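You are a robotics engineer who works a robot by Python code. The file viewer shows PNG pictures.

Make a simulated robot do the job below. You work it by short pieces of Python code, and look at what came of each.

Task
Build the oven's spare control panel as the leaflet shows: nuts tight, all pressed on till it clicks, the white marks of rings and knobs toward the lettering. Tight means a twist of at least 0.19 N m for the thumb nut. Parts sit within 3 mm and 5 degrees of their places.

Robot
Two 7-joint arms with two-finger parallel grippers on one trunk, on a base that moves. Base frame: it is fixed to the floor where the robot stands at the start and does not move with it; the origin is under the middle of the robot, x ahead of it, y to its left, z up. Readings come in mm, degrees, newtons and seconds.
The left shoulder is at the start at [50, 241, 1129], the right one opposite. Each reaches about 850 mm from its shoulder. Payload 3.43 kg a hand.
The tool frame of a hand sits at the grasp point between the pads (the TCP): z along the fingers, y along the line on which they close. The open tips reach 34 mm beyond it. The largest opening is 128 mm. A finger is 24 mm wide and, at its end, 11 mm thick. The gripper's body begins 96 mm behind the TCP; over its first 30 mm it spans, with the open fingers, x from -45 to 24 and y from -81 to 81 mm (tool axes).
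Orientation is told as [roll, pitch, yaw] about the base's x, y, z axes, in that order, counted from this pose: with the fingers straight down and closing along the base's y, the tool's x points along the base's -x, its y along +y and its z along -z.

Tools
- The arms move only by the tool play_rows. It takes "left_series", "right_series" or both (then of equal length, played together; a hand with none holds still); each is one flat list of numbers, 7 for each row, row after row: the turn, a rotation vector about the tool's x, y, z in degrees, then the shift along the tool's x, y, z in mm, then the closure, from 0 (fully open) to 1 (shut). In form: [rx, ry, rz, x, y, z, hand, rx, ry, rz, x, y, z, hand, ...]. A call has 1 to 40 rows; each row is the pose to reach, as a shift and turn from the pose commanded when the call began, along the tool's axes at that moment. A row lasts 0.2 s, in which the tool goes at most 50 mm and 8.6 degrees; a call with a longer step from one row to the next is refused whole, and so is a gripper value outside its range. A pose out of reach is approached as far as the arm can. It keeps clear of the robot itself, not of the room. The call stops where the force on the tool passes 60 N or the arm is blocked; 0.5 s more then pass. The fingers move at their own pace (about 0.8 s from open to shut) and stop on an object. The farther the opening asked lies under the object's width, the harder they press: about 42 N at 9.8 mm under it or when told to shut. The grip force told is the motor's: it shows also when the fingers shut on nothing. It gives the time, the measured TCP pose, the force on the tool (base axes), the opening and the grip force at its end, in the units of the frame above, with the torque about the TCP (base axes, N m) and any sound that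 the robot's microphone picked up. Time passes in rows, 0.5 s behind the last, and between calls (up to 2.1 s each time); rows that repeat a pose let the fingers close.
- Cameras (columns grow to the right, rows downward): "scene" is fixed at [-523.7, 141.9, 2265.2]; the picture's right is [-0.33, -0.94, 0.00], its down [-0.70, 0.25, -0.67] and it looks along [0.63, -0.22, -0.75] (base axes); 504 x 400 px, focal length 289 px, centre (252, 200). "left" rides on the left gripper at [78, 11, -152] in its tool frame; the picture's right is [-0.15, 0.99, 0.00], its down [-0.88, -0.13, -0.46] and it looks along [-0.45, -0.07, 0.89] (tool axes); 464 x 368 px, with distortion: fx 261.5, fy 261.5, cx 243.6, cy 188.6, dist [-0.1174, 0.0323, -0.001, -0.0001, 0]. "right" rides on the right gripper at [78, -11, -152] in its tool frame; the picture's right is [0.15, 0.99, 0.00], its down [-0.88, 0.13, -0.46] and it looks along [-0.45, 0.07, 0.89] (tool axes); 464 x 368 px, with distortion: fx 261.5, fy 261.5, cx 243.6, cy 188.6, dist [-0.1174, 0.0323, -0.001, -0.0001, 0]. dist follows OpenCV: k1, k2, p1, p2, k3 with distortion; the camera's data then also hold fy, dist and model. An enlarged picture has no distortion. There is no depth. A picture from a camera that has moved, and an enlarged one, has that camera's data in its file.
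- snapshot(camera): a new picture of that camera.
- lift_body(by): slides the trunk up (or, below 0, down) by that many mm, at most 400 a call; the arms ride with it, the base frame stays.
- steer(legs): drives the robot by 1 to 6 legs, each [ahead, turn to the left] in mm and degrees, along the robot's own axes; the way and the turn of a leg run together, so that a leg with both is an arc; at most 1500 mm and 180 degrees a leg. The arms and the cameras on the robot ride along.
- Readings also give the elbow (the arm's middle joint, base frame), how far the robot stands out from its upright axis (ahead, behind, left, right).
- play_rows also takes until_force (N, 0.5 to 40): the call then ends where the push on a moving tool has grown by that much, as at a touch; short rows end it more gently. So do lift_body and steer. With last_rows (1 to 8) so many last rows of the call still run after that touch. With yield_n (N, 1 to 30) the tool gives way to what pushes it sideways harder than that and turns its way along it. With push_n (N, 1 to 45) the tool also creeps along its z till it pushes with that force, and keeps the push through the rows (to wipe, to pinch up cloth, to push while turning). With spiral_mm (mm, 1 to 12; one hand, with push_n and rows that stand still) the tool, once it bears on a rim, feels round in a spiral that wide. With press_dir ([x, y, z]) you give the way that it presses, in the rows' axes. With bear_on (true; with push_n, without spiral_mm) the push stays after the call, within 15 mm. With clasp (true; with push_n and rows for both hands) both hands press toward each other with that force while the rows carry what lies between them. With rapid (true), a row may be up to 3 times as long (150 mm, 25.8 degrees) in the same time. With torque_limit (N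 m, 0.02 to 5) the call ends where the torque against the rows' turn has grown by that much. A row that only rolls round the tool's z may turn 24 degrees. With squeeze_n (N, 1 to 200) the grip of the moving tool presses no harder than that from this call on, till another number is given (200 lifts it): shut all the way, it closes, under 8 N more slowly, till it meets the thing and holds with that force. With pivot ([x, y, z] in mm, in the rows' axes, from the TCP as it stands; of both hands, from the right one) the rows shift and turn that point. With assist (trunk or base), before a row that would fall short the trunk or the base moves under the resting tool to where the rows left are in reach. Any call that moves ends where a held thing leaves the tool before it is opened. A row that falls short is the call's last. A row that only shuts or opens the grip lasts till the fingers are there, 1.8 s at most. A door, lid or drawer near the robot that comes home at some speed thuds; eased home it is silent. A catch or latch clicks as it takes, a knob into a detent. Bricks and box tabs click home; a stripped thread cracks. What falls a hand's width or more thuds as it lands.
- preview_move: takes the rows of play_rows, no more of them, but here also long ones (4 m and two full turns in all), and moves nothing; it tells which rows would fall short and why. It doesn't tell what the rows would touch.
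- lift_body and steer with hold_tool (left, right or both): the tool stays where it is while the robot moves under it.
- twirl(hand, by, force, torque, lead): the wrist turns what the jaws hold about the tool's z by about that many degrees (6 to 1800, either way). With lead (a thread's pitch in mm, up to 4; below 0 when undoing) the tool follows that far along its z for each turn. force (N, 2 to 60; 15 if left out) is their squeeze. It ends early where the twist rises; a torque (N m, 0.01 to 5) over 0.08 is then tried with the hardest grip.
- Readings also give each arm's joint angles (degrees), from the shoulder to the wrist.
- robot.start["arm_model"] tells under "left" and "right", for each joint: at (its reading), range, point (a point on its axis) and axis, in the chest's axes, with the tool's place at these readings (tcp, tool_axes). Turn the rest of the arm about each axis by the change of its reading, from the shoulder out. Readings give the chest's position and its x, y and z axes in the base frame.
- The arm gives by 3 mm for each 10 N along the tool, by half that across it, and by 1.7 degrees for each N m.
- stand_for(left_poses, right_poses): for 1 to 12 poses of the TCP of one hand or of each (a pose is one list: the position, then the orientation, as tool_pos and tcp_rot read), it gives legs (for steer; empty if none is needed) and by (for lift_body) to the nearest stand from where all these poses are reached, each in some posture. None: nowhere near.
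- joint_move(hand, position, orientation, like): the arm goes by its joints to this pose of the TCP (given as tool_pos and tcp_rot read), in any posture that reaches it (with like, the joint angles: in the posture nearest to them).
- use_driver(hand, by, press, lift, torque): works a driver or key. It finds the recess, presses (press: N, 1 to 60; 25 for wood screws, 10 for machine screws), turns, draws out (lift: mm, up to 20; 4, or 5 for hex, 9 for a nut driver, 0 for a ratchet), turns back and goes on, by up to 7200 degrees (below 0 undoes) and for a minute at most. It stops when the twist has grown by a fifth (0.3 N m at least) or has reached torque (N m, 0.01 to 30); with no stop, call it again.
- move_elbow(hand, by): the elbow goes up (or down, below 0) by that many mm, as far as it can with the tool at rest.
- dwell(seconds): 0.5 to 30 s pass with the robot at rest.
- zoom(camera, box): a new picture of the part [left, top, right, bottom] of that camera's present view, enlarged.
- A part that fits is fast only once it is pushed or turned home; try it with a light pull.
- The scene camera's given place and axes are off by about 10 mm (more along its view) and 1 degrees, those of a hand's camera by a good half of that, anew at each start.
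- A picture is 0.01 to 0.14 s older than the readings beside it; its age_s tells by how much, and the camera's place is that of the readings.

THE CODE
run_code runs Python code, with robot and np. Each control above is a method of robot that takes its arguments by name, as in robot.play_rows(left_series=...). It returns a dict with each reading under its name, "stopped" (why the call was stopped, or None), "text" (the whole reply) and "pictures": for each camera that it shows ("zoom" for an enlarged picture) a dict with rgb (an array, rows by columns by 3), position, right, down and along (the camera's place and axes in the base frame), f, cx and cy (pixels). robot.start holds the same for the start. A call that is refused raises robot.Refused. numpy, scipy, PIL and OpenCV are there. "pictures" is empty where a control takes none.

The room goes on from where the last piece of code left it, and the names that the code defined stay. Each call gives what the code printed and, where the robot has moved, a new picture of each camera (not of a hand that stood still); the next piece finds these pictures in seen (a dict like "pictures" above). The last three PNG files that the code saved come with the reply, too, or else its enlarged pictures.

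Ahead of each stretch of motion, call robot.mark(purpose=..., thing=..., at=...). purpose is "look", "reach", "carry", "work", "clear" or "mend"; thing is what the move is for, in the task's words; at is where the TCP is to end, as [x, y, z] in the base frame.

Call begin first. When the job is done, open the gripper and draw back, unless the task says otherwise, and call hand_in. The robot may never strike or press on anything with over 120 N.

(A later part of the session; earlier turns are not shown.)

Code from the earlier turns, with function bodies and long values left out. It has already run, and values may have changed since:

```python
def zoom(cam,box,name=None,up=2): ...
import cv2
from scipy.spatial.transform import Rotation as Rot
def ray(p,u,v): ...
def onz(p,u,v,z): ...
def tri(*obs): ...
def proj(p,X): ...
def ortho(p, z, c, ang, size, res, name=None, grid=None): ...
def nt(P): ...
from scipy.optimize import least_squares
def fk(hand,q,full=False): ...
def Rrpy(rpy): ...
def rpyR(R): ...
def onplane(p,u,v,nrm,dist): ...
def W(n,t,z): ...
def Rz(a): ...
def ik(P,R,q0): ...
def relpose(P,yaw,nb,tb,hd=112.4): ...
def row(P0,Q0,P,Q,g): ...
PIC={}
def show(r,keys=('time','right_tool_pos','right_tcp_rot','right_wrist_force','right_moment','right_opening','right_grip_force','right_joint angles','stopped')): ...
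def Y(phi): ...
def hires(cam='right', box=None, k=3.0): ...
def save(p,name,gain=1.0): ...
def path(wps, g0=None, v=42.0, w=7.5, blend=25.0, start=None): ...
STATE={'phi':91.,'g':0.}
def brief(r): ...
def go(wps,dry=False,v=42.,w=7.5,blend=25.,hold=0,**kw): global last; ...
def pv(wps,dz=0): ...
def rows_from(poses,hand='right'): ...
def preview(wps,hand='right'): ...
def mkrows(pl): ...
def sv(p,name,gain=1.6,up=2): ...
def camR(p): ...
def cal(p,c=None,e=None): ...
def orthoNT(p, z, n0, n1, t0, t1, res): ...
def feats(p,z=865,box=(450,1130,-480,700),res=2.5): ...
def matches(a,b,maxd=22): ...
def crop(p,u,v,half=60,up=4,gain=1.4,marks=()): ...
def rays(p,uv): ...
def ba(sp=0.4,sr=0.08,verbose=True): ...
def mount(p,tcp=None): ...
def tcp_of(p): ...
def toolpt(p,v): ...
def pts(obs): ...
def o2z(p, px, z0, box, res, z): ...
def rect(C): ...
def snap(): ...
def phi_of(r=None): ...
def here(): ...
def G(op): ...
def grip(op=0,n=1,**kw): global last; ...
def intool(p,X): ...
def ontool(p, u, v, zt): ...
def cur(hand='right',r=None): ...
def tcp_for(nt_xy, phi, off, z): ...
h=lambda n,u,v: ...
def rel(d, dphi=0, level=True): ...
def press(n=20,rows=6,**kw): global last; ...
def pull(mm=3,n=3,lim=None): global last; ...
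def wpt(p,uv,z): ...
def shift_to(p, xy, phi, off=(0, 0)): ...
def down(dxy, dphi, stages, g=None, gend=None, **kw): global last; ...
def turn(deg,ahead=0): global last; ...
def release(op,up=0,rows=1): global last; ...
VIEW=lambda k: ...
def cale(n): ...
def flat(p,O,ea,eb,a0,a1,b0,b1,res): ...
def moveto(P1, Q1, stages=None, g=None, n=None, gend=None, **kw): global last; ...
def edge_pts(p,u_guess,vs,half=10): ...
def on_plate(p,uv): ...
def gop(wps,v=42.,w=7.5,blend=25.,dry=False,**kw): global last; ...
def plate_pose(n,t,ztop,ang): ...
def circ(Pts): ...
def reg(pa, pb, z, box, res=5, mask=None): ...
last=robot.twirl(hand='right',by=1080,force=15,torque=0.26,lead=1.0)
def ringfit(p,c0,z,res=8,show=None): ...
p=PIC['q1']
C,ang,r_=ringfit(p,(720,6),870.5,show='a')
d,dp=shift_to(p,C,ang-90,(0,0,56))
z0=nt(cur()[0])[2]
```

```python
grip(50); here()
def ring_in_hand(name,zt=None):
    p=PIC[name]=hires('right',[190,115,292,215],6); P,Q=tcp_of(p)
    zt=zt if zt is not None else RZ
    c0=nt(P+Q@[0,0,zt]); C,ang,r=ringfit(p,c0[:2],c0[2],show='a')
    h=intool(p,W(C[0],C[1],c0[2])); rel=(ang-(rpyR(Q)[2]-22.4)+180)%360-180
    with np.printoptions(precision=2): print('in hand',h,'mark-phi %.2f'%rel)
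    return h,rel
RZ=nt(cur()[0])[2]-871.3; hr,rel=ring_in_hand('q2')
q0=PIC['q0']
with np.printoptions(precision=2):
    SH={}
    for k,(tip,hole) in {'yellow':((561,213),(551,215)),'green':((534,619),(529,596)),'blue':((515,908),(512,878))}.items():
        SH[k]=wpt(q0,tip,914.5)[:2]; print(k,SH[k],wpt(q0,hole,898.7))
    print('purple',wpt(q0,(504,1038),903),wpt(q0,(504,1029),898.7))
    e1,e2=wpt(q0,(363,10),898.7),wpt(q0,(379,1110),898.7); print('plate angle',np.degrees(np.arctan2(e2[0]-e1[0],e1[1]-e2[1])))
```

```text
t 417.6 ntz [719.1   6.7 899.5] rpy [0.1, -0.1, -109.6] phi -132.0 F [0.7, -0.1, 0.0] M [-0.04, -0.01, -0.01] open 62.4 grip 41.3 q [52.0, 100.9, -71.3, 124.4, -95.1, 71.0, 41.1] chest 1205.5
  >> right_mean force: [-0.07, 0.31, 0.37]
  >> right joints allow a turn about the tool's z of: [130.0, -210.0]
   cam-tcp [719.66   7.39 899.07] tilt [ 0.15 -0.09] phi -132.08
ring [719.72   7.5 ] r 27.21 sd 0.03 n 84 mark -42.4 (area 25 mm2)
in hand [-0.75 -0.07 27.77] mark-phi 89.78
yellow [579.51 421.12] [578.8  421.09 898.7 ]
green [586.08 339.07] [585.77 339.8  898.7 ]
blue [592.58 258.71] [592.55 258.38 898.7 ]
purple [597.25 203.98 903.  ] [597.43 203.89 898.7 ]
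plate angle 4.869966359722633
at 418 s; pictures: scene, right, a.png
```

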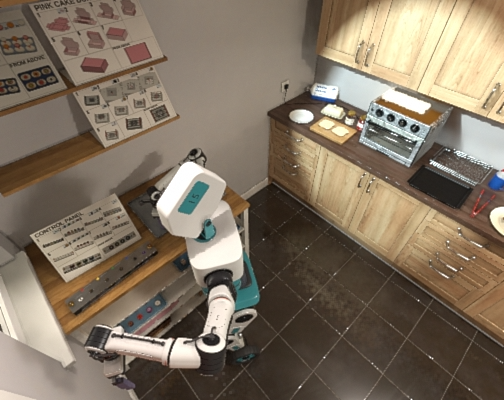

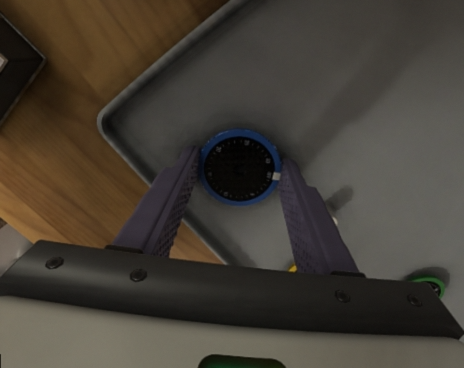

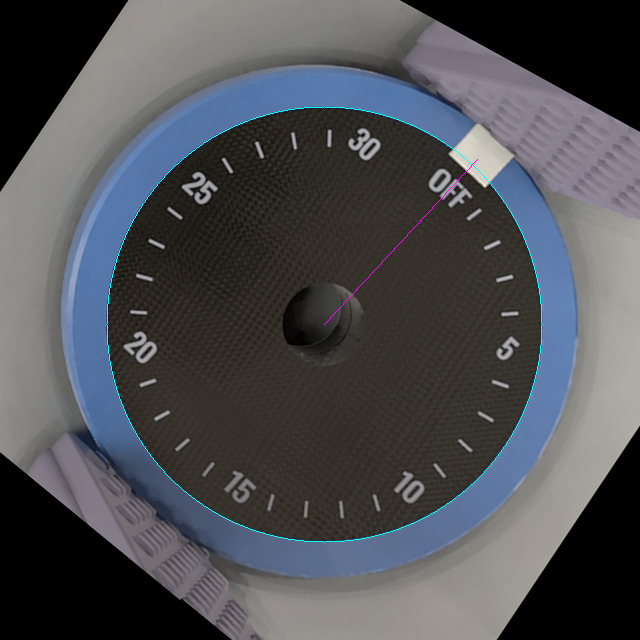

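```python
PA=4.9
ph=PA-rel; g=STATE['g']
robot.mark(purpose='carry',thing='blue ring',at=tcp_for(SH['blue'],ph,hr,934).tolist())
Pt=tcp_for(SH['blue'],ph,hr,955)
go([(W(719,7,970),-130,g),(W(650,140,980),-102,g),(Pt+[0,0,24],ph,g),(Pt,ph,g)],blend=18); here()
p=PIC['q3']=hires('right',[180,20,320,230],5); save(p,'b',1.6)
s,q=reg(q0,p,898.7,(606,634,306,382)); print(s,q, shift_to(p,SH['blue']+s,ph,(hr[0],hr[1],35)))
```

```text
t 420.3 ntz [592.2 258.7 957.8] rpy [-0.2, 0.1, -62.8] phi -85.2 F [-0.2, 0.6, -0.4] M [0.0, -0.01, 0.03] open 62.4 grip 42.2 q [72.0, 46.2, -68.8, 104.6, -99.9, 100.5, 23.8] chest 1205.0
  >> right joints allow a turn about the tool's z of: [150.0, -190.0]
   cam-tcp [592.22 259.01 958.08] tilt [-0.14  0.1 ] phi -85.20
[1.5 0.5] 0.8516247272491455 (array([1.8, 0.5]), np.float64(0.3164133110959142))
at 420 s; pictures: scene, right, b.png
```

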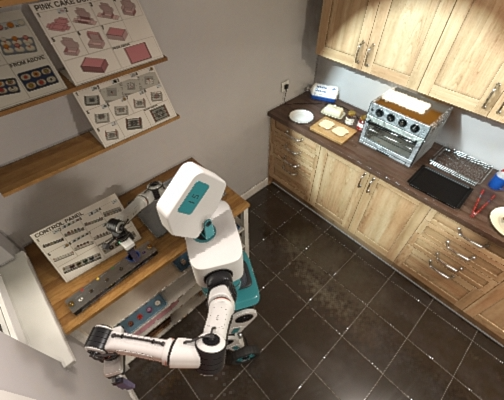

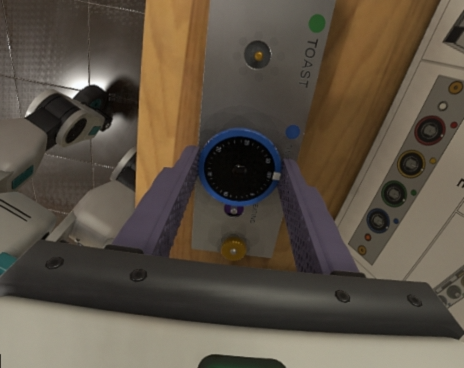

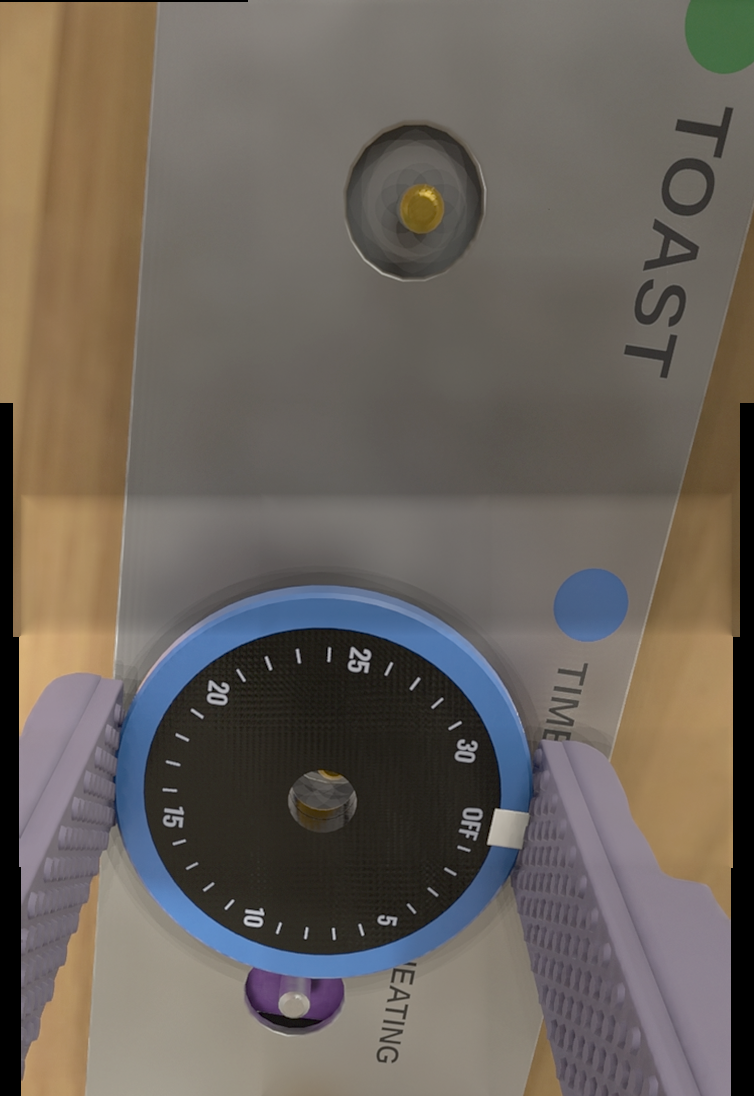

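```python
down([1.5,0.4],0.3,[(-7,3.5),(-29,2.2)],until_force=5);
p=PIC['q4']=hires('right',[180,20,320,230],5); save(p,'b',1.6)
s,q=reg(q0,p,898.7,(606,634,306,382)); print(s,q, shift_to(p,SH['blue']+s,ph,(hr[0],hr[1],35)))
```

```text
t 423.2 ntz [595.  259.5 933.1] rpy [-0.2, 0.1, -62.1] phi -84.5 F [-0.4, -0.2, 0.6] M [-0.03, -0.02, 0.01] open 62.4 grip 42.0 q [69.7, 46.2, -70.1, 103.7, -102.3, 97.9, 22.5] chest 1205.9
  >> right joints allow a turn about the tool's z of: [150.0, -190.0]
  >> stopped in row 12 (right hand): the force on the tool changed by as much as was asked; the commanded pose now lies on the row's line, as far along as the tool got
   cam-tcp [593.87 259.36 933.55] tilt [-0.15  0.12] phi -84.63
[-0.1 -1.2] 0.8371275663375854 (array([-0.1, -1. ]), np.float64(-0.11893329342922243))
at 423 s; pictures: scene, right, b.png
```

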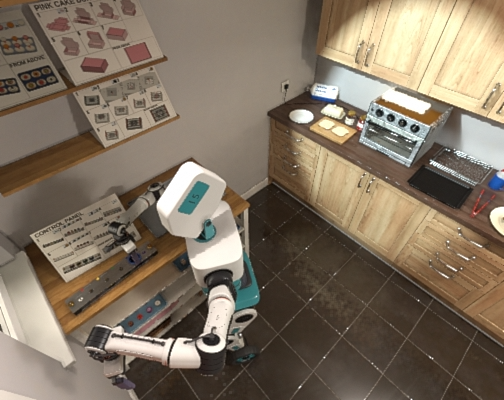

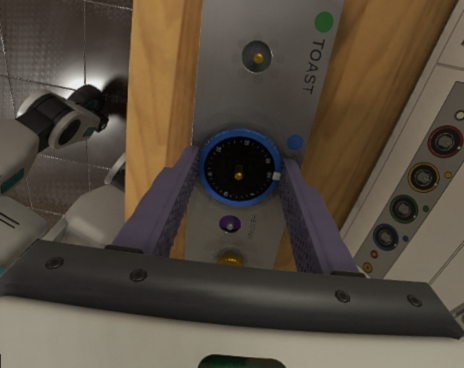

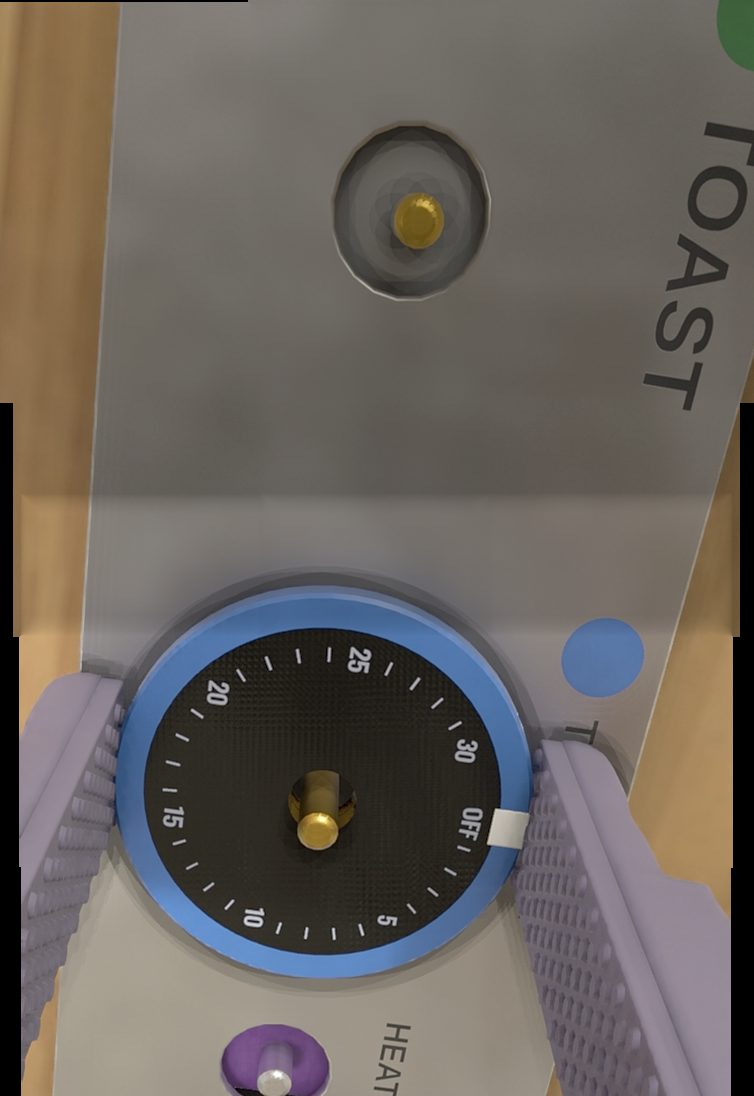

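```python
robot.mark(purpose='work',thing='blue ring',at=cur()[0].tolist())
press(18,6); print(last['text'][-200:])
```

```text
t 424.6 ntz [594.3 258.9 933.5] rpy [0.0, 0.2, -62.2] phi -84.6 F [2.0, -3.1, 17.6] M [-0.15, -0.1, -0.02] open 62.4 grip 42.2 q [69.5, 46.1, -70.1, 103.5, -102.6, 97.7, 22.3] chest 1205.2
  >> right_mean force: [1.9, -3.17, 14.93]
  >> right joints allow a turn about the tool's z of: [150.0, -190.0]
   cam-tcp [593.92 259.94 933.36] tilt [0.05 0.21] phi -84.65
 heading: [198.4, 26.2, 86.1]
stands out: [539.0, 280.0, 553.0, 520.0]
chest position: [196.9, 25.1, 1205.2]
chest axes: [[0.0703, 0.9975, 0.0017], [-0.9975, 0.0703, -0.0005], [-0.0006, -0.0017, 1.0]]
at 425 s; pictures: scene
```

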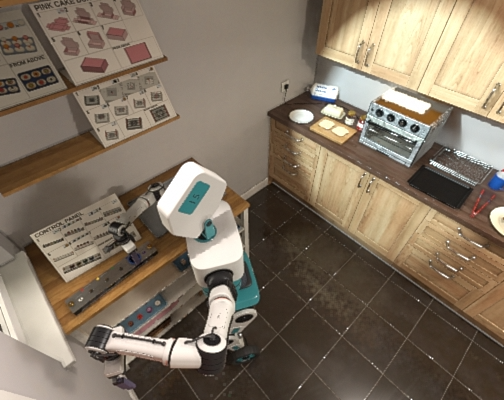

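```python
press(36,6); print([k for k in last.keys() if 'sound' in k or 'heard' in k])
```

```text
t 426.0 ntz [594.3 258.9 933.5] rpy [0.0, 0.3, -62.2] phi -84.6 F [3.6, -6.9, 35.7] M [-0.32, -0.1, 0.02] open 62.4 grip 41.8 q [69.4, 46.0, -70.0, 103.3, -102.7, 97.6, 22.1] chest 1204.7
  >> right_mean force: [3.33, -5.73, 32.55]
  >> right joints allow a turn about the tool's z of: [150.0, -190.0]
   cam-tcp [593.93 259.96 933.35] tilt [0.06 0.31] phi -84.65
[]
at 426 s; pictures: scene
```

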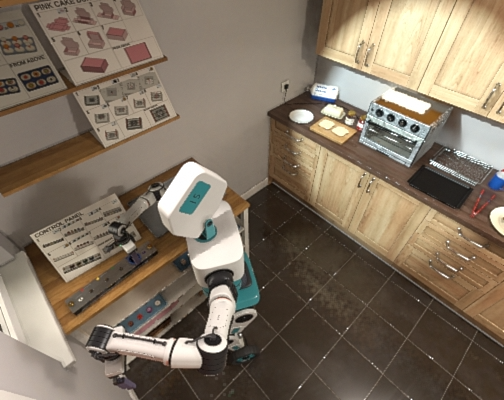

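```python
pull(16.5,5);
```

```text
t 427.3 ntz [594.3 259.1 933.7] rpy [-0.1, 0.0, -62.2] phi -84.6 F [2.3, -0.9, 1.8] M [-0.04, -0.07, 0.0] open 62.4 grip 41.6 q [69.6, 46.0, -70.0, 103.6, -102.5, 98.0, 22.5] chest 1205.0
  >> right joints allow a turn about the tool's z of: [150.0, -190.0]
   cam-tcp [593.94 259.72 933.83] tilt [-0.08 -0.03] phi -84.68
at 427 s; pictures: scene
```

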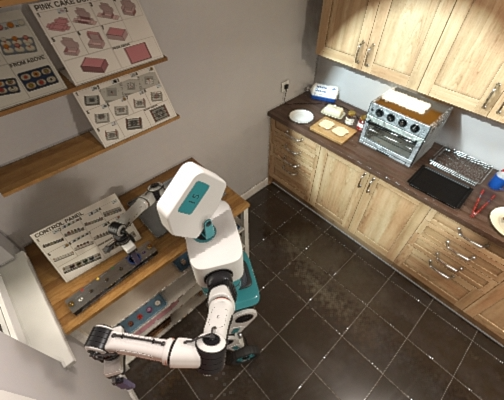

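```python
pull(4.5,3);
p=PIC['q5']=hires('right',[180,20,320,230],5); save(p,'b',1.6)
```

```text
t 428.2 ntz [594.  260.4 936.7] rpy [-0.2, 0.1, -62.2] phi -84.6 F [0.6, 0.3, 0.1] M [0.0, -0.05, 0.0] open 62.4 grip 41.7 q [69.9, 46.0, -69.8, 103.8, -102.1, 98.3, 22.6] chest 1205.3
  >> right joints allow a turn about the tool's z of: [150.0, -190.0]
   cam-tcp [593.8  260.55 936.75] tilt [-0.16  0.12] phi -84.64
at 428 s; pictures: scene, right, b.png
```

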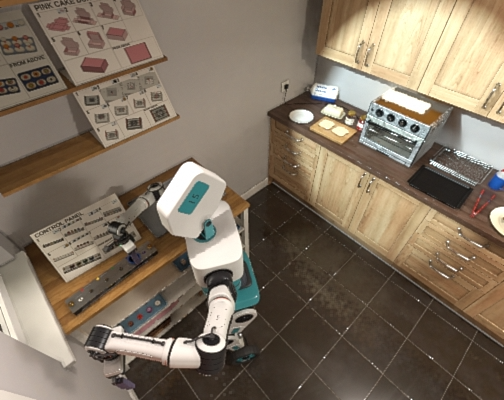

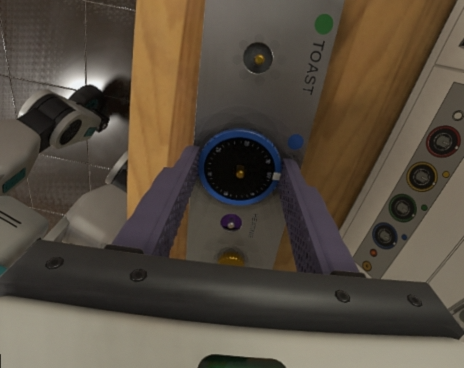

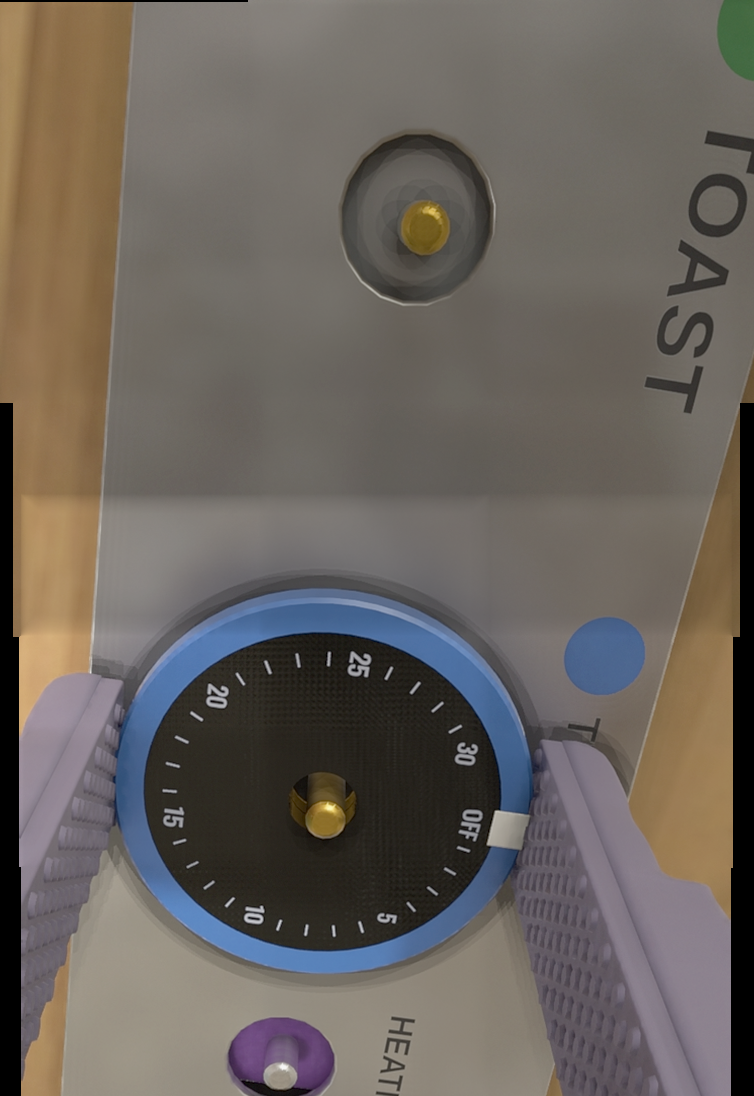

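```python
robot.mark(purpose='carry',thing='blue ring',at=W(593.8,259.7,933.5).tolist())
down([0.3,-0.5],0,[(-6,1.2)],until_force=4)
robot.mark(purpose='work',thing='blue ring',at=W(593.8,259.7,940).tolist())
P,Q=cur()
pl=[(P,Q,G(72)),(P,Q,G(72)),(P+[0,0,6],Q,G(72)),(P+[0,0,12],Q,G(72)),(P+[0,0,13],Q,G(72))]
last=robot.play_rows(right_series=rows_from(pl)); STATE['g']=G(72); brief(last); here()
p=PIC['q6']=hires('right',[180,20,320,230],5); save(p,'b',1.6); print(ringfit(p,(593.5,259),905.7))
```

```text
t 430.0 ntz [593.  259.3 932.4] rpy [-0.2, 0.1, -62.2] phi -84.6 F [-0.8, -1.6, 0.7] M [0.02, -0.03, -0.02] open 62.4 grip 41.9 q [69.5, 46.2, -69.9, 103.8, -102.4, 97.9, 22.5] chest 1205.3
  >> right joints allow a turn about the tool's z of: [150.0, -190.0]
  >> stopped in row 5 (right hand): the force on the tool changed by as much as was asked; the commanded pose now lies on the row's line, as far along as the tool got
   cam-tcp [593.   259.71 932.9 ] tilt [-0.12  0.05] phi -84.67
t 431.5 ntz [594.1 260.2 945.2] rpy [-0.2, 0.1, -62.2] phi -84.6 F [-0.1, -0.3, 0.2] M [0.03, -0.01, -0.03] open 71.5 grip 0.1 q [70.6, 46.3, -69.2, 104.1, -101.3, 99.3, 22.7] chest 1205.3
  >> right joints allow a turn about the tool's z of: [150.0, -190.0]
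   cam-tcp [593.83 259.5  945.72] tilt [-0.16  0.06] phi -84.62
ring [593.01 258.36] r 26.69 sd 0.33 n 89 mark 4.8 (area 23 mm2)
(array([593. , 258.4]), np.float64(4.771814458100916), np.float64(26.688501649137223))
at 432 s; pictures: scene, right, b.png
```

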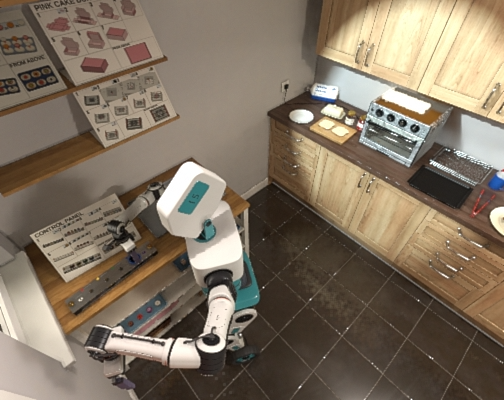

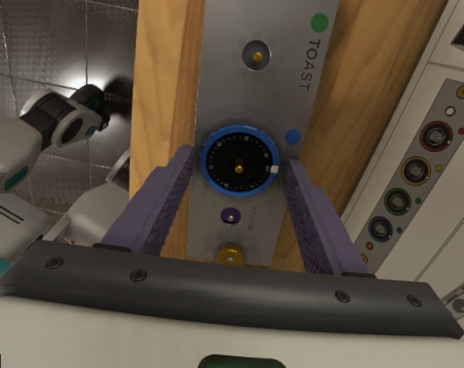

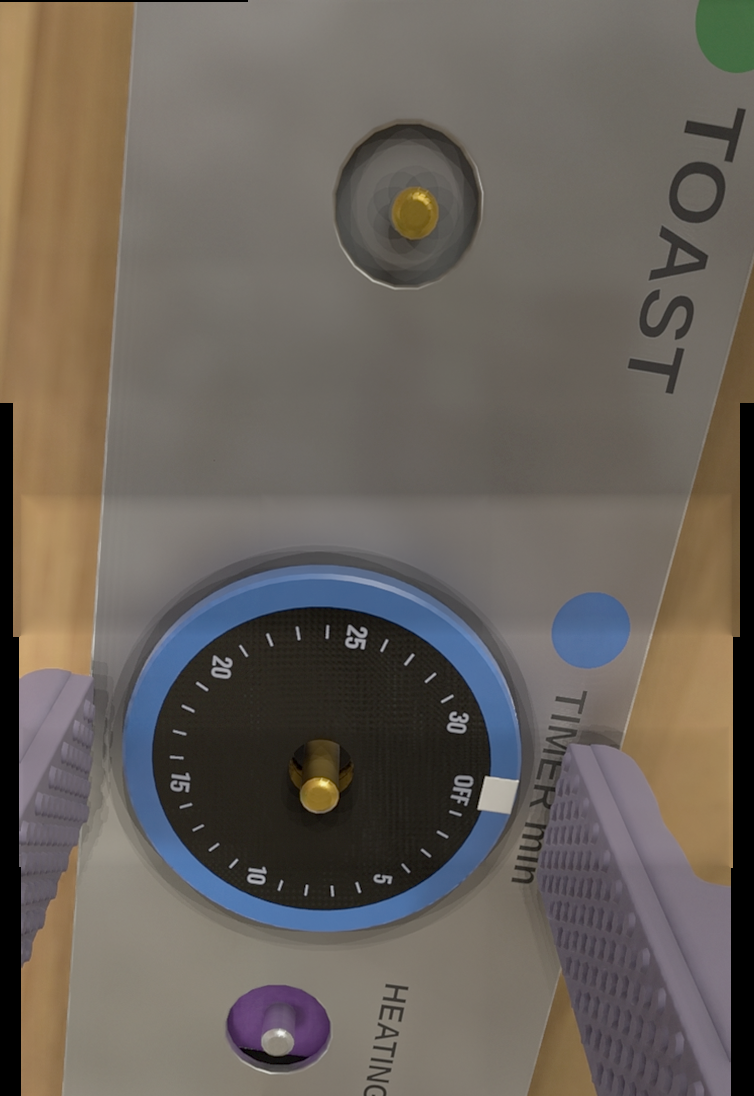

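```python
from scipy.ndimage import map_coordinates as mc
def ring3d(p,c0,z,R=27.2,lab=''):
    q=cal(p); S=cv2.GaussianBlur((p['rgb'].max(2).astype(int)-p['rgb'].min(2)).astype(np.float32),(0,0),1.0)
    x=np.array([c0[0],c0[1],z,0,0.])
    def frame(x):
        Q=Rz(22.4)@Rot.from_rotvec(np.radians([x[3],x[4],0])).as_matrix(); return W(*x[:3]),Q
    for half in (3,1.5,0.8):
        O,Q=frame(x); E=[]; rr=np.arange(R-half,R+half,0.04)
        for a in np.radians(np.arange(0,360,4)):
            uv=proj(q,O+np.outer(rr,Q@[np.cos(a),np.sin(a),0])); g=np.gradient(mc(S,uv[:,::-1].T,order=1)); i=np.argmax(g)
            if g[i]>0.5 and 0<i<len(rr)-1: E.append(uv[i])
        D=rays(q,np.array(E)); o=q['position']
        def f(x):
            O,Q=frame(x); n=Q[:,2]; X=o+D*(((O-o)@n)/(D@n))[:,None]; return np.linalg.norm(X-O,axis=1)-R
        s=least_squares(f,x,loss='soft_l1',f_scale=0.05); x=s.x
    with np.printoptions(precision=2): print(lab,'centre',x[:3],'tilt about n,t',x[3:],'sd %.3f'%np.median(np.abs(s.fun)),len(E))
    return x
ring3d(PIC['q1'],(718.7,7.5),871,lab='tray'); ring3d(PIC['q2'],(719.7,7.5),871,lab='gripped')
ring3d(PIC['q3'],(592.3,258.3),930,lab='hover'); ring3d(PIC['q4'],(593.9,258.6),905.7,lab='touch'); ring3d(PIC['q5'],(593.9,259.8),909,lab='pulled'); ring3d(PIC['q6'],(593,258.4),905.7,lab='free')
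zz=zoom('scene',[112,240,162,280],'a')
```

```text
tray centre [718.61   7.39 870.09] tilt about n,t [0.07 0.09] sd 0.007 88
gripped centre [719.7    7.5  870.86] tilt about n,t [-0.21 -0.16] sd 0.008 87
hover centre [592.25 258.57 930.36] tilt about n,t [ 0.17 -0.01] sd 0.014 87
touch centre [592.69 258.41 906.  ] tilt about n,t [ 0.23 -0.06] sd 0.009 87
pulled centre [593.51 259.8  908.83] tilt about n,t [3.33 0.3 ] sd 0.006 87
free centre [593.1  258.11 905.8 ] tilt about n,t [4.48 0.38] sd 0.010 87
at 432 s; pictures: a.png
```

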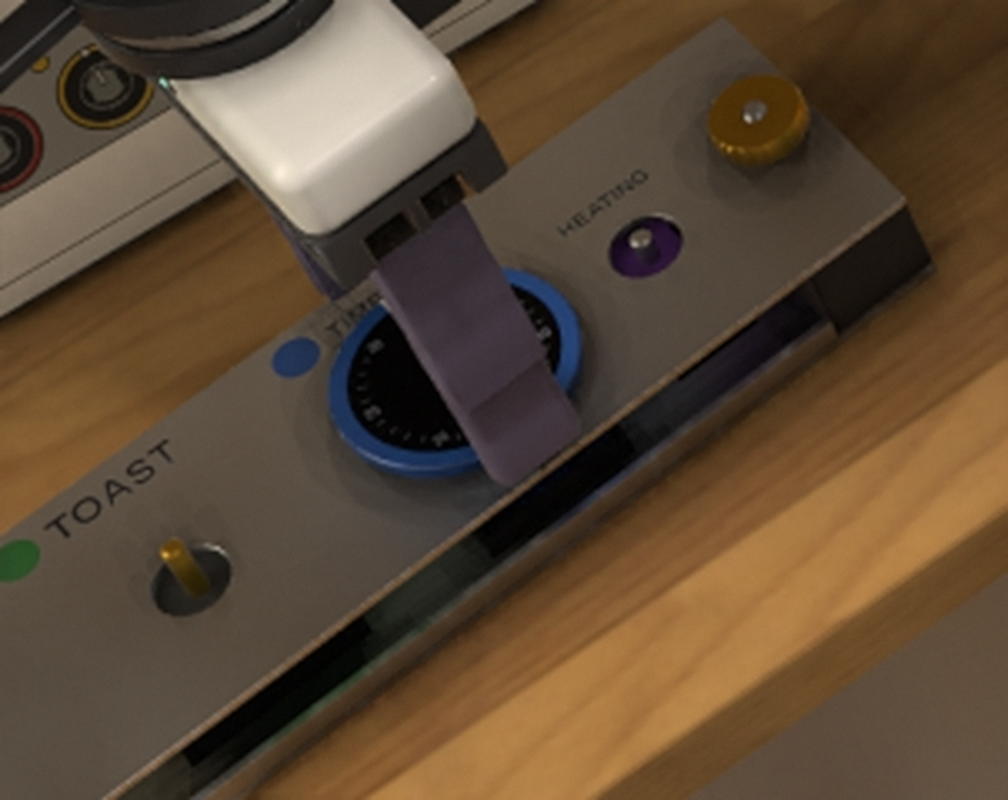

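```python
def holefit(p,c0,z=898.7,R=10.1):
    q=cal(p); S=cv2.GaussianBlur(cv2.cvtColor(p['rgb'],cv2.COLOR_RGB2GRAY).astype(np.float32),(0,0),0.8); c=np.array(c0[:2],float)
    im,_=orthoNT(q,z,c[0]-15,c[0]+15,c[1]-15,c[1]+15,12); im=(255*(im/255.)**(1/1.5)).astype(np.uint8).copy()
    cv2.circle(im,(int(179.5*16),int(179.5*16)),int(R*12*16),(0,255,255),1,cv2.LINE_AA,4); return im
p=PIC['q6']; hg=wpt(p,(408.5,205),898.7); hh_=wpt(p,(278.5,1028),898.7)
with np.printoptions(precision=2):
    hb=hg+(hh_-hg)*81.7/136.7; print(hg,hh_,np.linalg.norm(hh_-hg),'blue hole',hb,'shaft tip',wpt(p,(319,796),914.5),'green tip',wpt(p,(415,213),914.5))
save(np.hstack([holefit(p,hg),holefit(p,hh_)]),'a')
```

```text
[586.15 339.02 898.7 ] [597.98 202.76 898.7 ] 136.7731612399291 blue hole [593.22 257.58 898.7 ] shaft tip [593.22 257.18 914.5 ] green tip [586.56 338.32 914.5 ]
at 432 s; pictures: a.png
```

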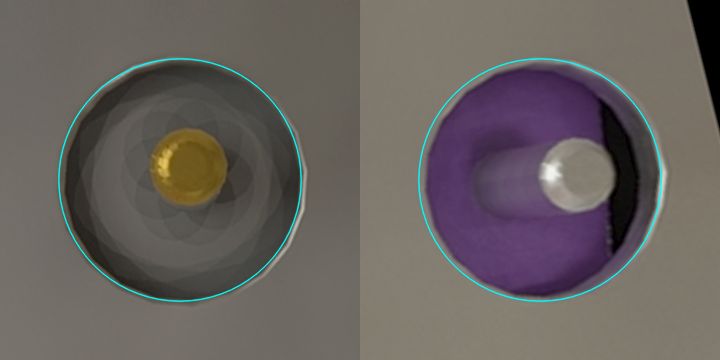

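```python
d,dp=shift_to(p,(593.2,257.8),phi_of(),(0,0,38)); print(d)
P,Q=cur(); D=W(d[0],d[1],0)
pl=[(P+D*0.5,Q,G(24)),(P+D,Q,G(24)),(P+D+[0,0,-1],Q,G(24)),(P+D+[0,0,-2],Q,G(24))]
last=robot.play_rows(right_series=rows_from(pl)); STATE['g']=G(24); brief(last); here()
down([0,0],0,[(-9,1.2)],until_force=3)
p=PIC['q7']=hires('right',[180,20,320,230],5); save(p,'b',1.6); ring3d(p,(593,258.2),905.7)
```

```text
[-0.3 -1.1]
t 433.4 ntz [594.  257.2 943.3] rpy [-0.2, 0.1, -62.2] phi -84.6 F [-0.1, 1.0, -0.3] M [0.0, 0.0, 0.03] open 24.1 grip 0.3 q [70.4, 46.4, -69.3, 104.3, -101.4, 99.0, 22.7] chest 1205.3
  >> right joints allow a turn about the tool's z of: [150.0, -190.0]
   cam-tcp [594.47 257.67 943.28] tilt [-0.16  0.09] phi -84.65
t 434.8 ntz [595.3 260.1 942. ] rpy [-0.1, 0.1, -62.2] phi -84.6 F [0.8, 0.3, 0.5] M [0.02, 0.01, -0.01] open 24.1 grip 0.0 q [70.2, 46.3, -69.4, 104.0, -101.7, 98.8, 22.6] chest 1205.3
  >> right joints allow a turn about the tool's z of: [150.0, -190.0]
  >> stopped in row 4 (right hand): the force on the tool changed by as much as was asked; the commanded pose now lies on the row's line, as far along as the tool got
   cam-tcp [594.96 260.21 942.47] tilt [-0.1   0.14] phi -84.64
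 centre [593.46 260.33 906.92] tilt about n,t [1.41 0.24] sd 0.027 63
at 435 s; pictures: scene, right, b.png
```

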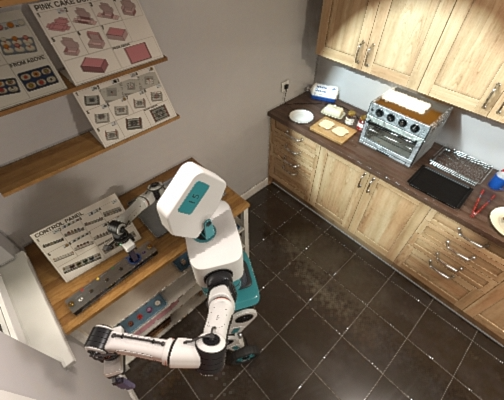

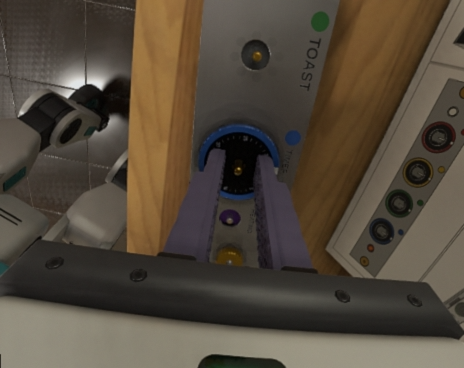

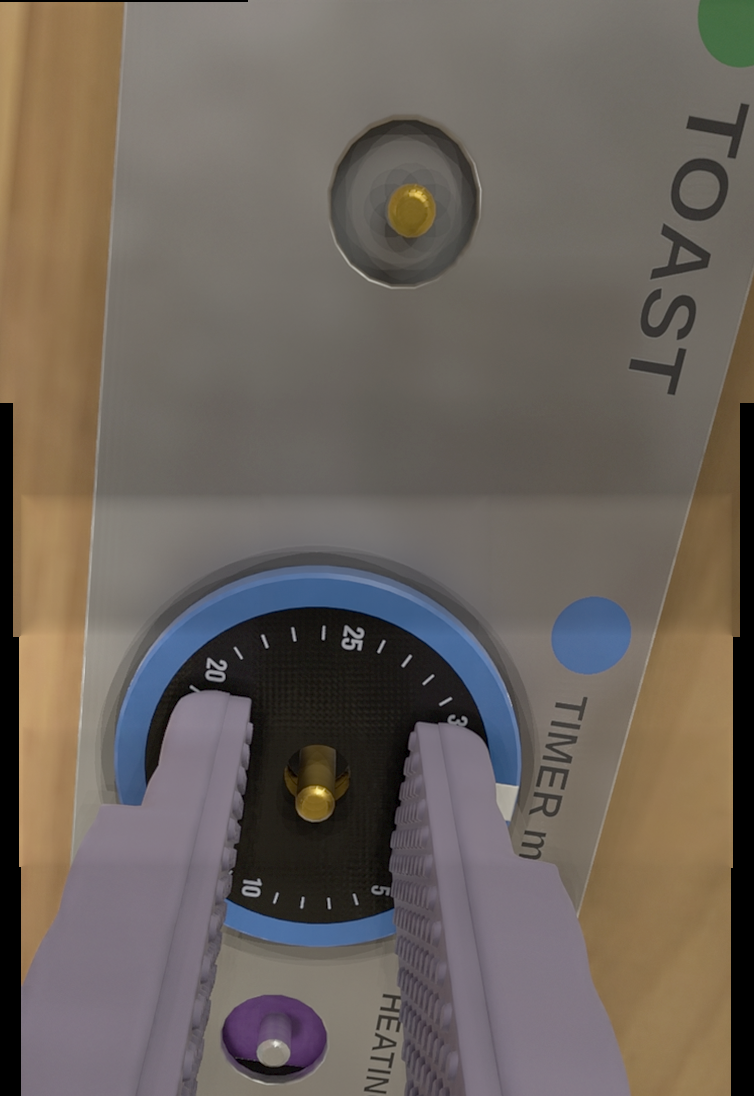

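```python
hg=wpt(p,(404.5,202),898.7); hh_=wpt(p,(274,1038),898.7); hb=hg+(hh_-hg)*81.7/136.7
off=hb[:2]-np.array([593.46,260.33+0.17]); print(hb,off)
P,Q=cur(); g=STATE['g']; D=W(off[0],off[1],0)*1.3
pl=[(P,Q,g)]*3+[(P+D*f,Q,g) for f in (0.25,0.5,0.75,1,1,1)]
last=robot.play_rows(right_series=rows_from(pl),push_n=6); brief(last); here()
p=PIC['q8']=hires('right',[180,20,320,230],5); save(p,'b',1.6); x=ring3d(p,(593.4,259),905.7)
```

```text
[593.5 259.3 898.7] [ 0.1 -1.2]
t 436.9 ntz [594.  256.2 938.9] rpy [-0.2, 0.1, -62.2] phi -84.6 F [-1.3, 0.8, 1.5] M [0.0, -0.03, 0.03] open 24.1 grip 0.1 q [69.7, 46.7, -69.5, 104.5, -102.0, 98.4, 22.6] chest 1205.3
  >> right_mean force: [-0.27, 0.18, 1.69]
  >> right joints allow a turn about the tool's z of: [150.0, -190.0]
  >> heard: snap
   cam-tcp [594.11 256.29 938.64] tilt [-0.14  0.12] phi -84.66
 centre [593.21 257.09 902.6 ] tilt about n,t [0.1 0.1] sd 0.034 63
at 437 s; pictures: scene, right, b.png
```

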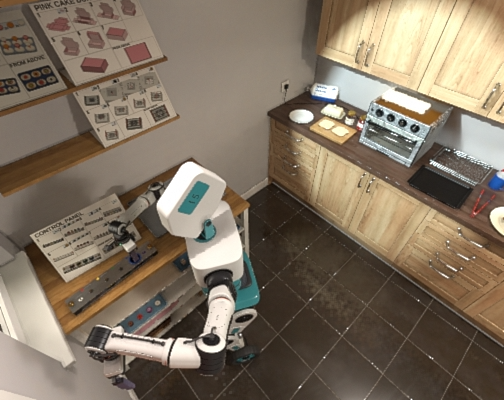

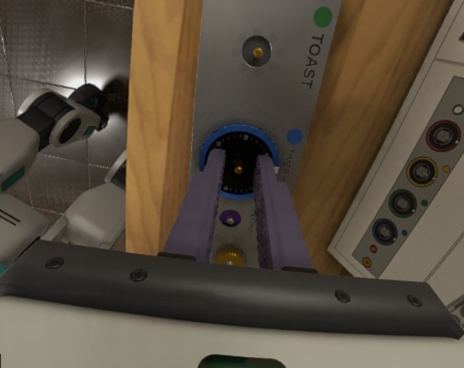

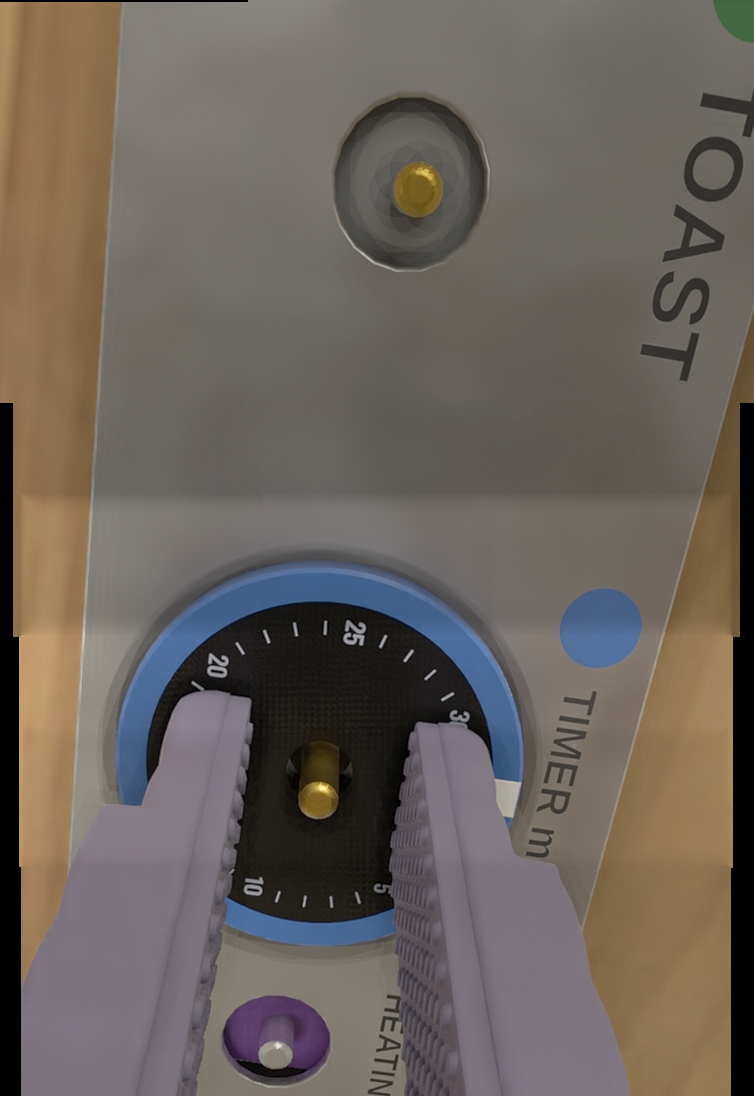

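```python
press(12,5)
robot.mark(purpose='clear',thing='blue ring',at=W(594,257,975).tolist())
robot.mark(purpose='reach',thing='green ring',at=W(797.5,-230.4,902).tolist())
P=nt(cur()[0])
go([(W(P[0],P[1],975),-84.6,G(30)),(W(700,0,975),-130,G(76)),(W(797.5,-225,960),-179.8,G(76)),(W(797.5,-230.4,925),-179.8,G(76))]); here()
p=PIC['gr1']=hires('right',[160,90,320,230],6); save(p,'b',1.6); C,ang,r_=ringfit(p,(797.5,-230.4),870.5,show='a')
```

```text
t 438.0 ntz [593.9 256.1 938.8] rpy [0.0, 0.1, -62.3] phi -84.7 F [1.4, -1.4, 13.1] M [-0.13, -0.07, -0.05] open 24.1 grip 0.0 q [69.7, 46.6, -69.6, 104.4, -102.1, 98.4, 22.6] chest 1205.0
  >> right_mean force: [1.23, -1.72, 10.44]
  >> right joints allow a turn about the tool's z of: [150.0, -190.0]
   cam-tcp [593.68 256.74 938.75] tilt [0.04 0.1 ] phi -84.75
t 441.9 ntz [ 799.  -230.   916.1] rpy [-0.1, 0.1, -157.2] phi -179.6 F [-0.2, 0.8, -0.2] M [0.01, 0.01, 0.0] open 75.7 grip 0.0 q [65.5, 131.8, -94.6, 108.4, -80.8, 63.2, 36.9] chest 1205.1
  >> right joints allow a turn about the tool's z of: [140.0, -210.0]
   cam-tcp [ 799.3  -229.41  916.84] tilt [-0.05  0.09] phi -179.65
ring [ 796.63 -228.7 ] r 27.39 sd 0.02 n 4 mark -89.7 (area 17 mm2)
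at 442 s; pictures: scene, right, b.png, a.png
```

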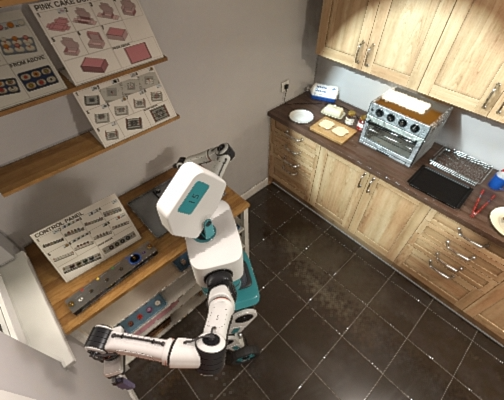

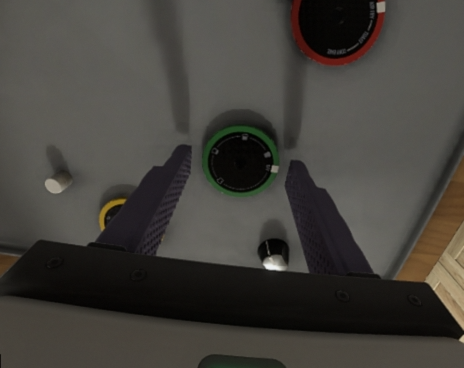

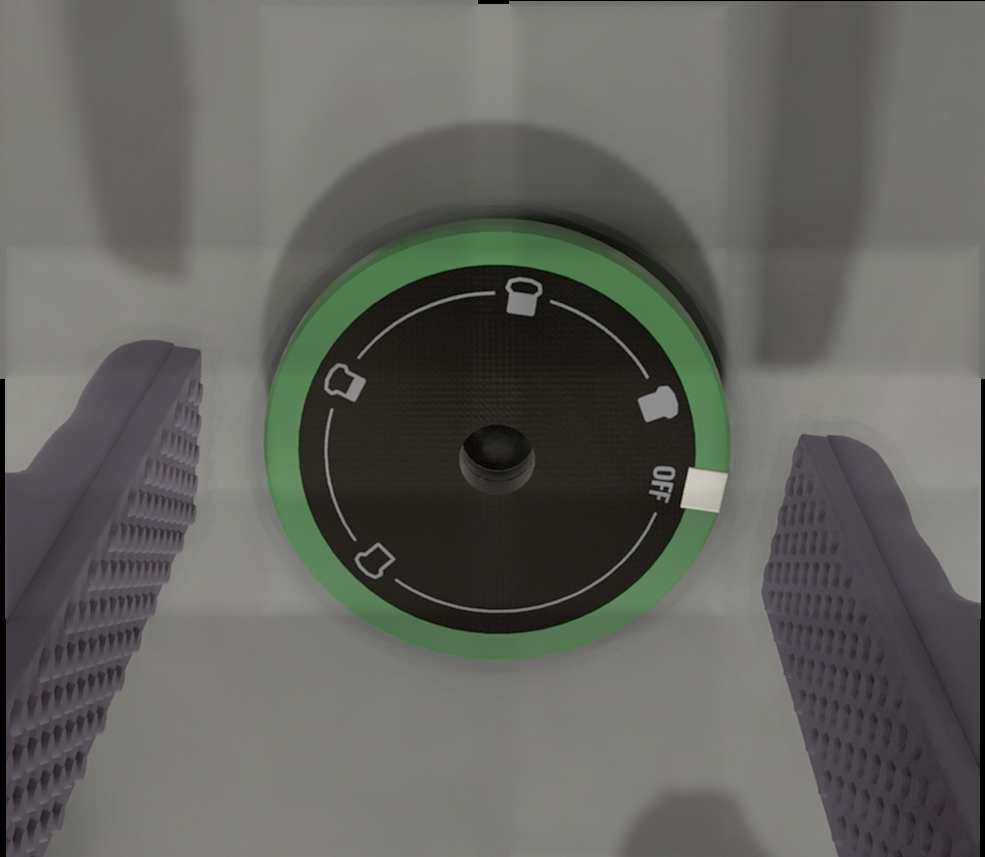

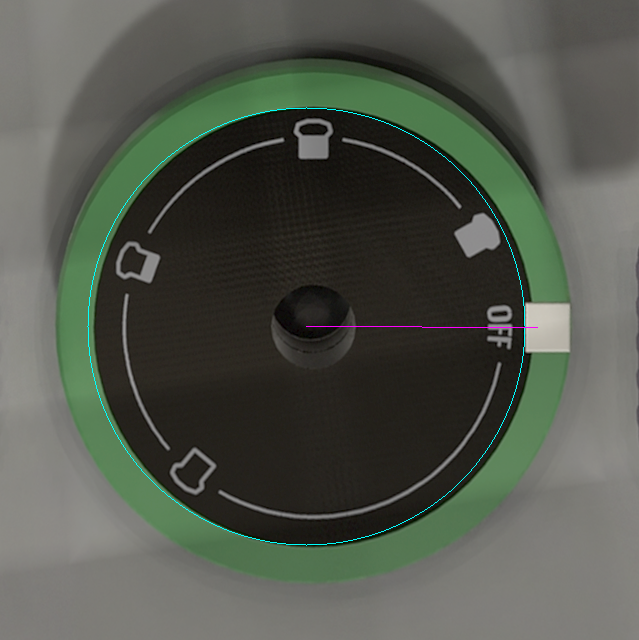

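```python
def ring3d(p,c0,z,R=27.2,lab='',fixz=False,quiet=False):
    q=cal(p); S=cv2.GaussianBlur(np.sqrt(p['rgb'].max(2).astype(np.float32)),(0,0),1.0)
    x=np.array([c0[0],c0[1],z,0,0.])
    def frame(x):
        Q=Rz(22.4)@Rot.from_rotvec(np.radians([x[3],x[4],0])).as_matrix(); return W(*x[:3]),Q
    for it,half in enumerate((4,2,1,0.7)):
        O,Q=frame(x); E=[]; Gs=[]; rr=np.arange(R-half,R+half,0.04)
        for a in np.radians(np.arange(0,360,3)):
            uv=proj(q,O+np.outer(rr,Q@[np.cos(a),np.sin(a),0])); pr=mc(S,uv[:,::-1].T,order=1); g=np.gradient(pr)
            if it==0: g=g*np.linspace(0.7,1.2,len(g))
            i=np.argmax(g)
            if 0<i<len(rr)-1: E.append(uv[i]); Gs.append(g[i])
        E=np.array(E); Gs=np.array(Gs); E=E[Gs>0.5*np.median(Gs)]
        D=rays(q,E); o=q['position']
        def f(y):
            O,Q=frame(y); n=Q[:,2]; X=o+D*(((O-o)@n)/(D@n))[:,None]
            w=10 if it==0 else 0.01
            return np.r_[np.linalg.norm(X-O,axis=1)-R,w*(y[2]-z),w*y[3:]]
        s=least_squares(f,x,loss='cauchy' if it else 'soft_l1',f_scale=0.1); x=s.x
    O,Q=frame(x); an=np.arange(-180,180,0.2); Mn=p['rgb'].min(2).astype(np.float32)
    pr=sum(mc(Mn,proj(q,O+(np.c_[r*np.cos(np.radians(an)),r*np.sin(np.radians(an)),0.5+0*an]@Q.T))[:,::-1].T,order=1) for r in (28,29,30))
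    k=np.convolve(np.r_[pr,pr,pr],np.ones(55),'same')[len(an):-len(an)]; i=int(np.argmax(k)); idx=(i+np.arange(-45,46))%len(an); w_=pr[idx]>(pr[idx].max()+pr[idx].min())/2
    mark=an[i]+0.2*np.arange(-45,46)[w_].mean()
    if not quiet:
        with np.printoptions(precision=2): print(lab,'ring centre',x[:3],'tilt',x[3:],'sd %.3f'%np.median(np.abs(s.fun)),len(E),'mark %.1f (width %.1f)'%(mark,0.2*w_.sum()))
    return x,mark
x,ang=ring3d(p,(797,-229),870.8)
ring3d(PIC['q6'],(593,258.2),905.7,lab='blue before');
d,dp=shift_to(p,x[:2],ang-90,(0,0,46)); print(d,dp)
h_=nt(tcp_of(p)[0])[2]-x[2]; print('TCP over the dial',h_)
down(d*0.8,dp,[(-(h_-31.0)+5,5),(-(h_-31.0),2)],g=G(74))
```

```text
ring centre [ 797.37 -229.51  872.28] tilt [-0.04  0.15] sd 0.020 116 mark -89.8 (width 11.8)
blue before ring centre [593.11 258.06 905.66] tilt [4.5  0.38] sd 0.022 116 mark 5.3 (width 12.4)
[-2.3 -0.7] -0.0961659608928187
TCP over the dial 45.2992788129842
t 443.2 ntz [ 794.9 -230.1  903.3] rpy [-0.1, 0.1, -157.2] phi -179.6 F [0.1, 0.2, -0.4] M [0.02, -0.01, -0.04] open 73.3 grip 0.1 q [65.4, 131.0, -96.9, 108.5, -81.7, 60.8, 37.4] chest 1205.1
  >> right joints allow a turn about the tool's z of: [240.0, -210.0]
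   cam-tcp [ 795.86 -229.87  902.85] tilt [-0.12  0.11] phi -179.64
at 443 s; pictures: scene, right
```

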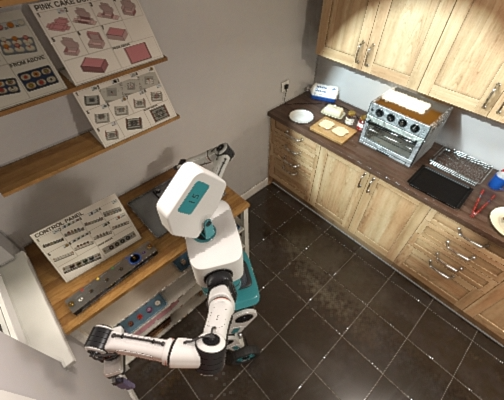

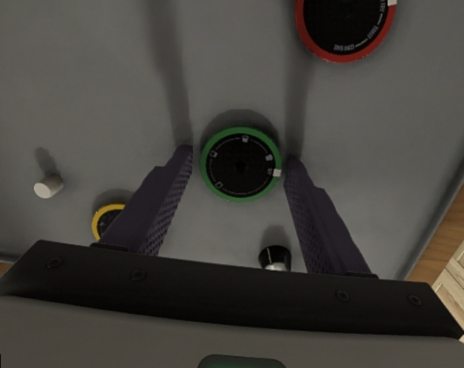

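```python
def ring_in_hand(name,zt=32,box=[190,115,292,215]):
    p=PIC[name]=hires('right',box,6); P,Q=tcp_of(p); c0=nt(P+Q@[0,0,zt]); x,ang=ring3d(p,c0[:2],c0[2],R=27.0)
    h=intool(p,W(*x[:3])); rel=(ang-(rpyR(Q)[2]-22.4)+180)%360-180
    with np.printoptions(precision=2): print('  in hand',h,'tips past the face %.1f'%(34.7-h[2]),'mark-phi %.2f'%rel)
    save(p,'a',1.5); return h,rel,x
hr,rel,x=ring_in_hand('gr2')
```

```text
ring centre [ 797.75 -230.07  871.65] tilt [0.16 0.15] sd 0.020 115 mark -89.8 (width 11.8)
  in hand [ 0.87  0.49 30.75] tips past the face 3.9 mark-phi 89.89
at 443 s; pictures: a.png
```

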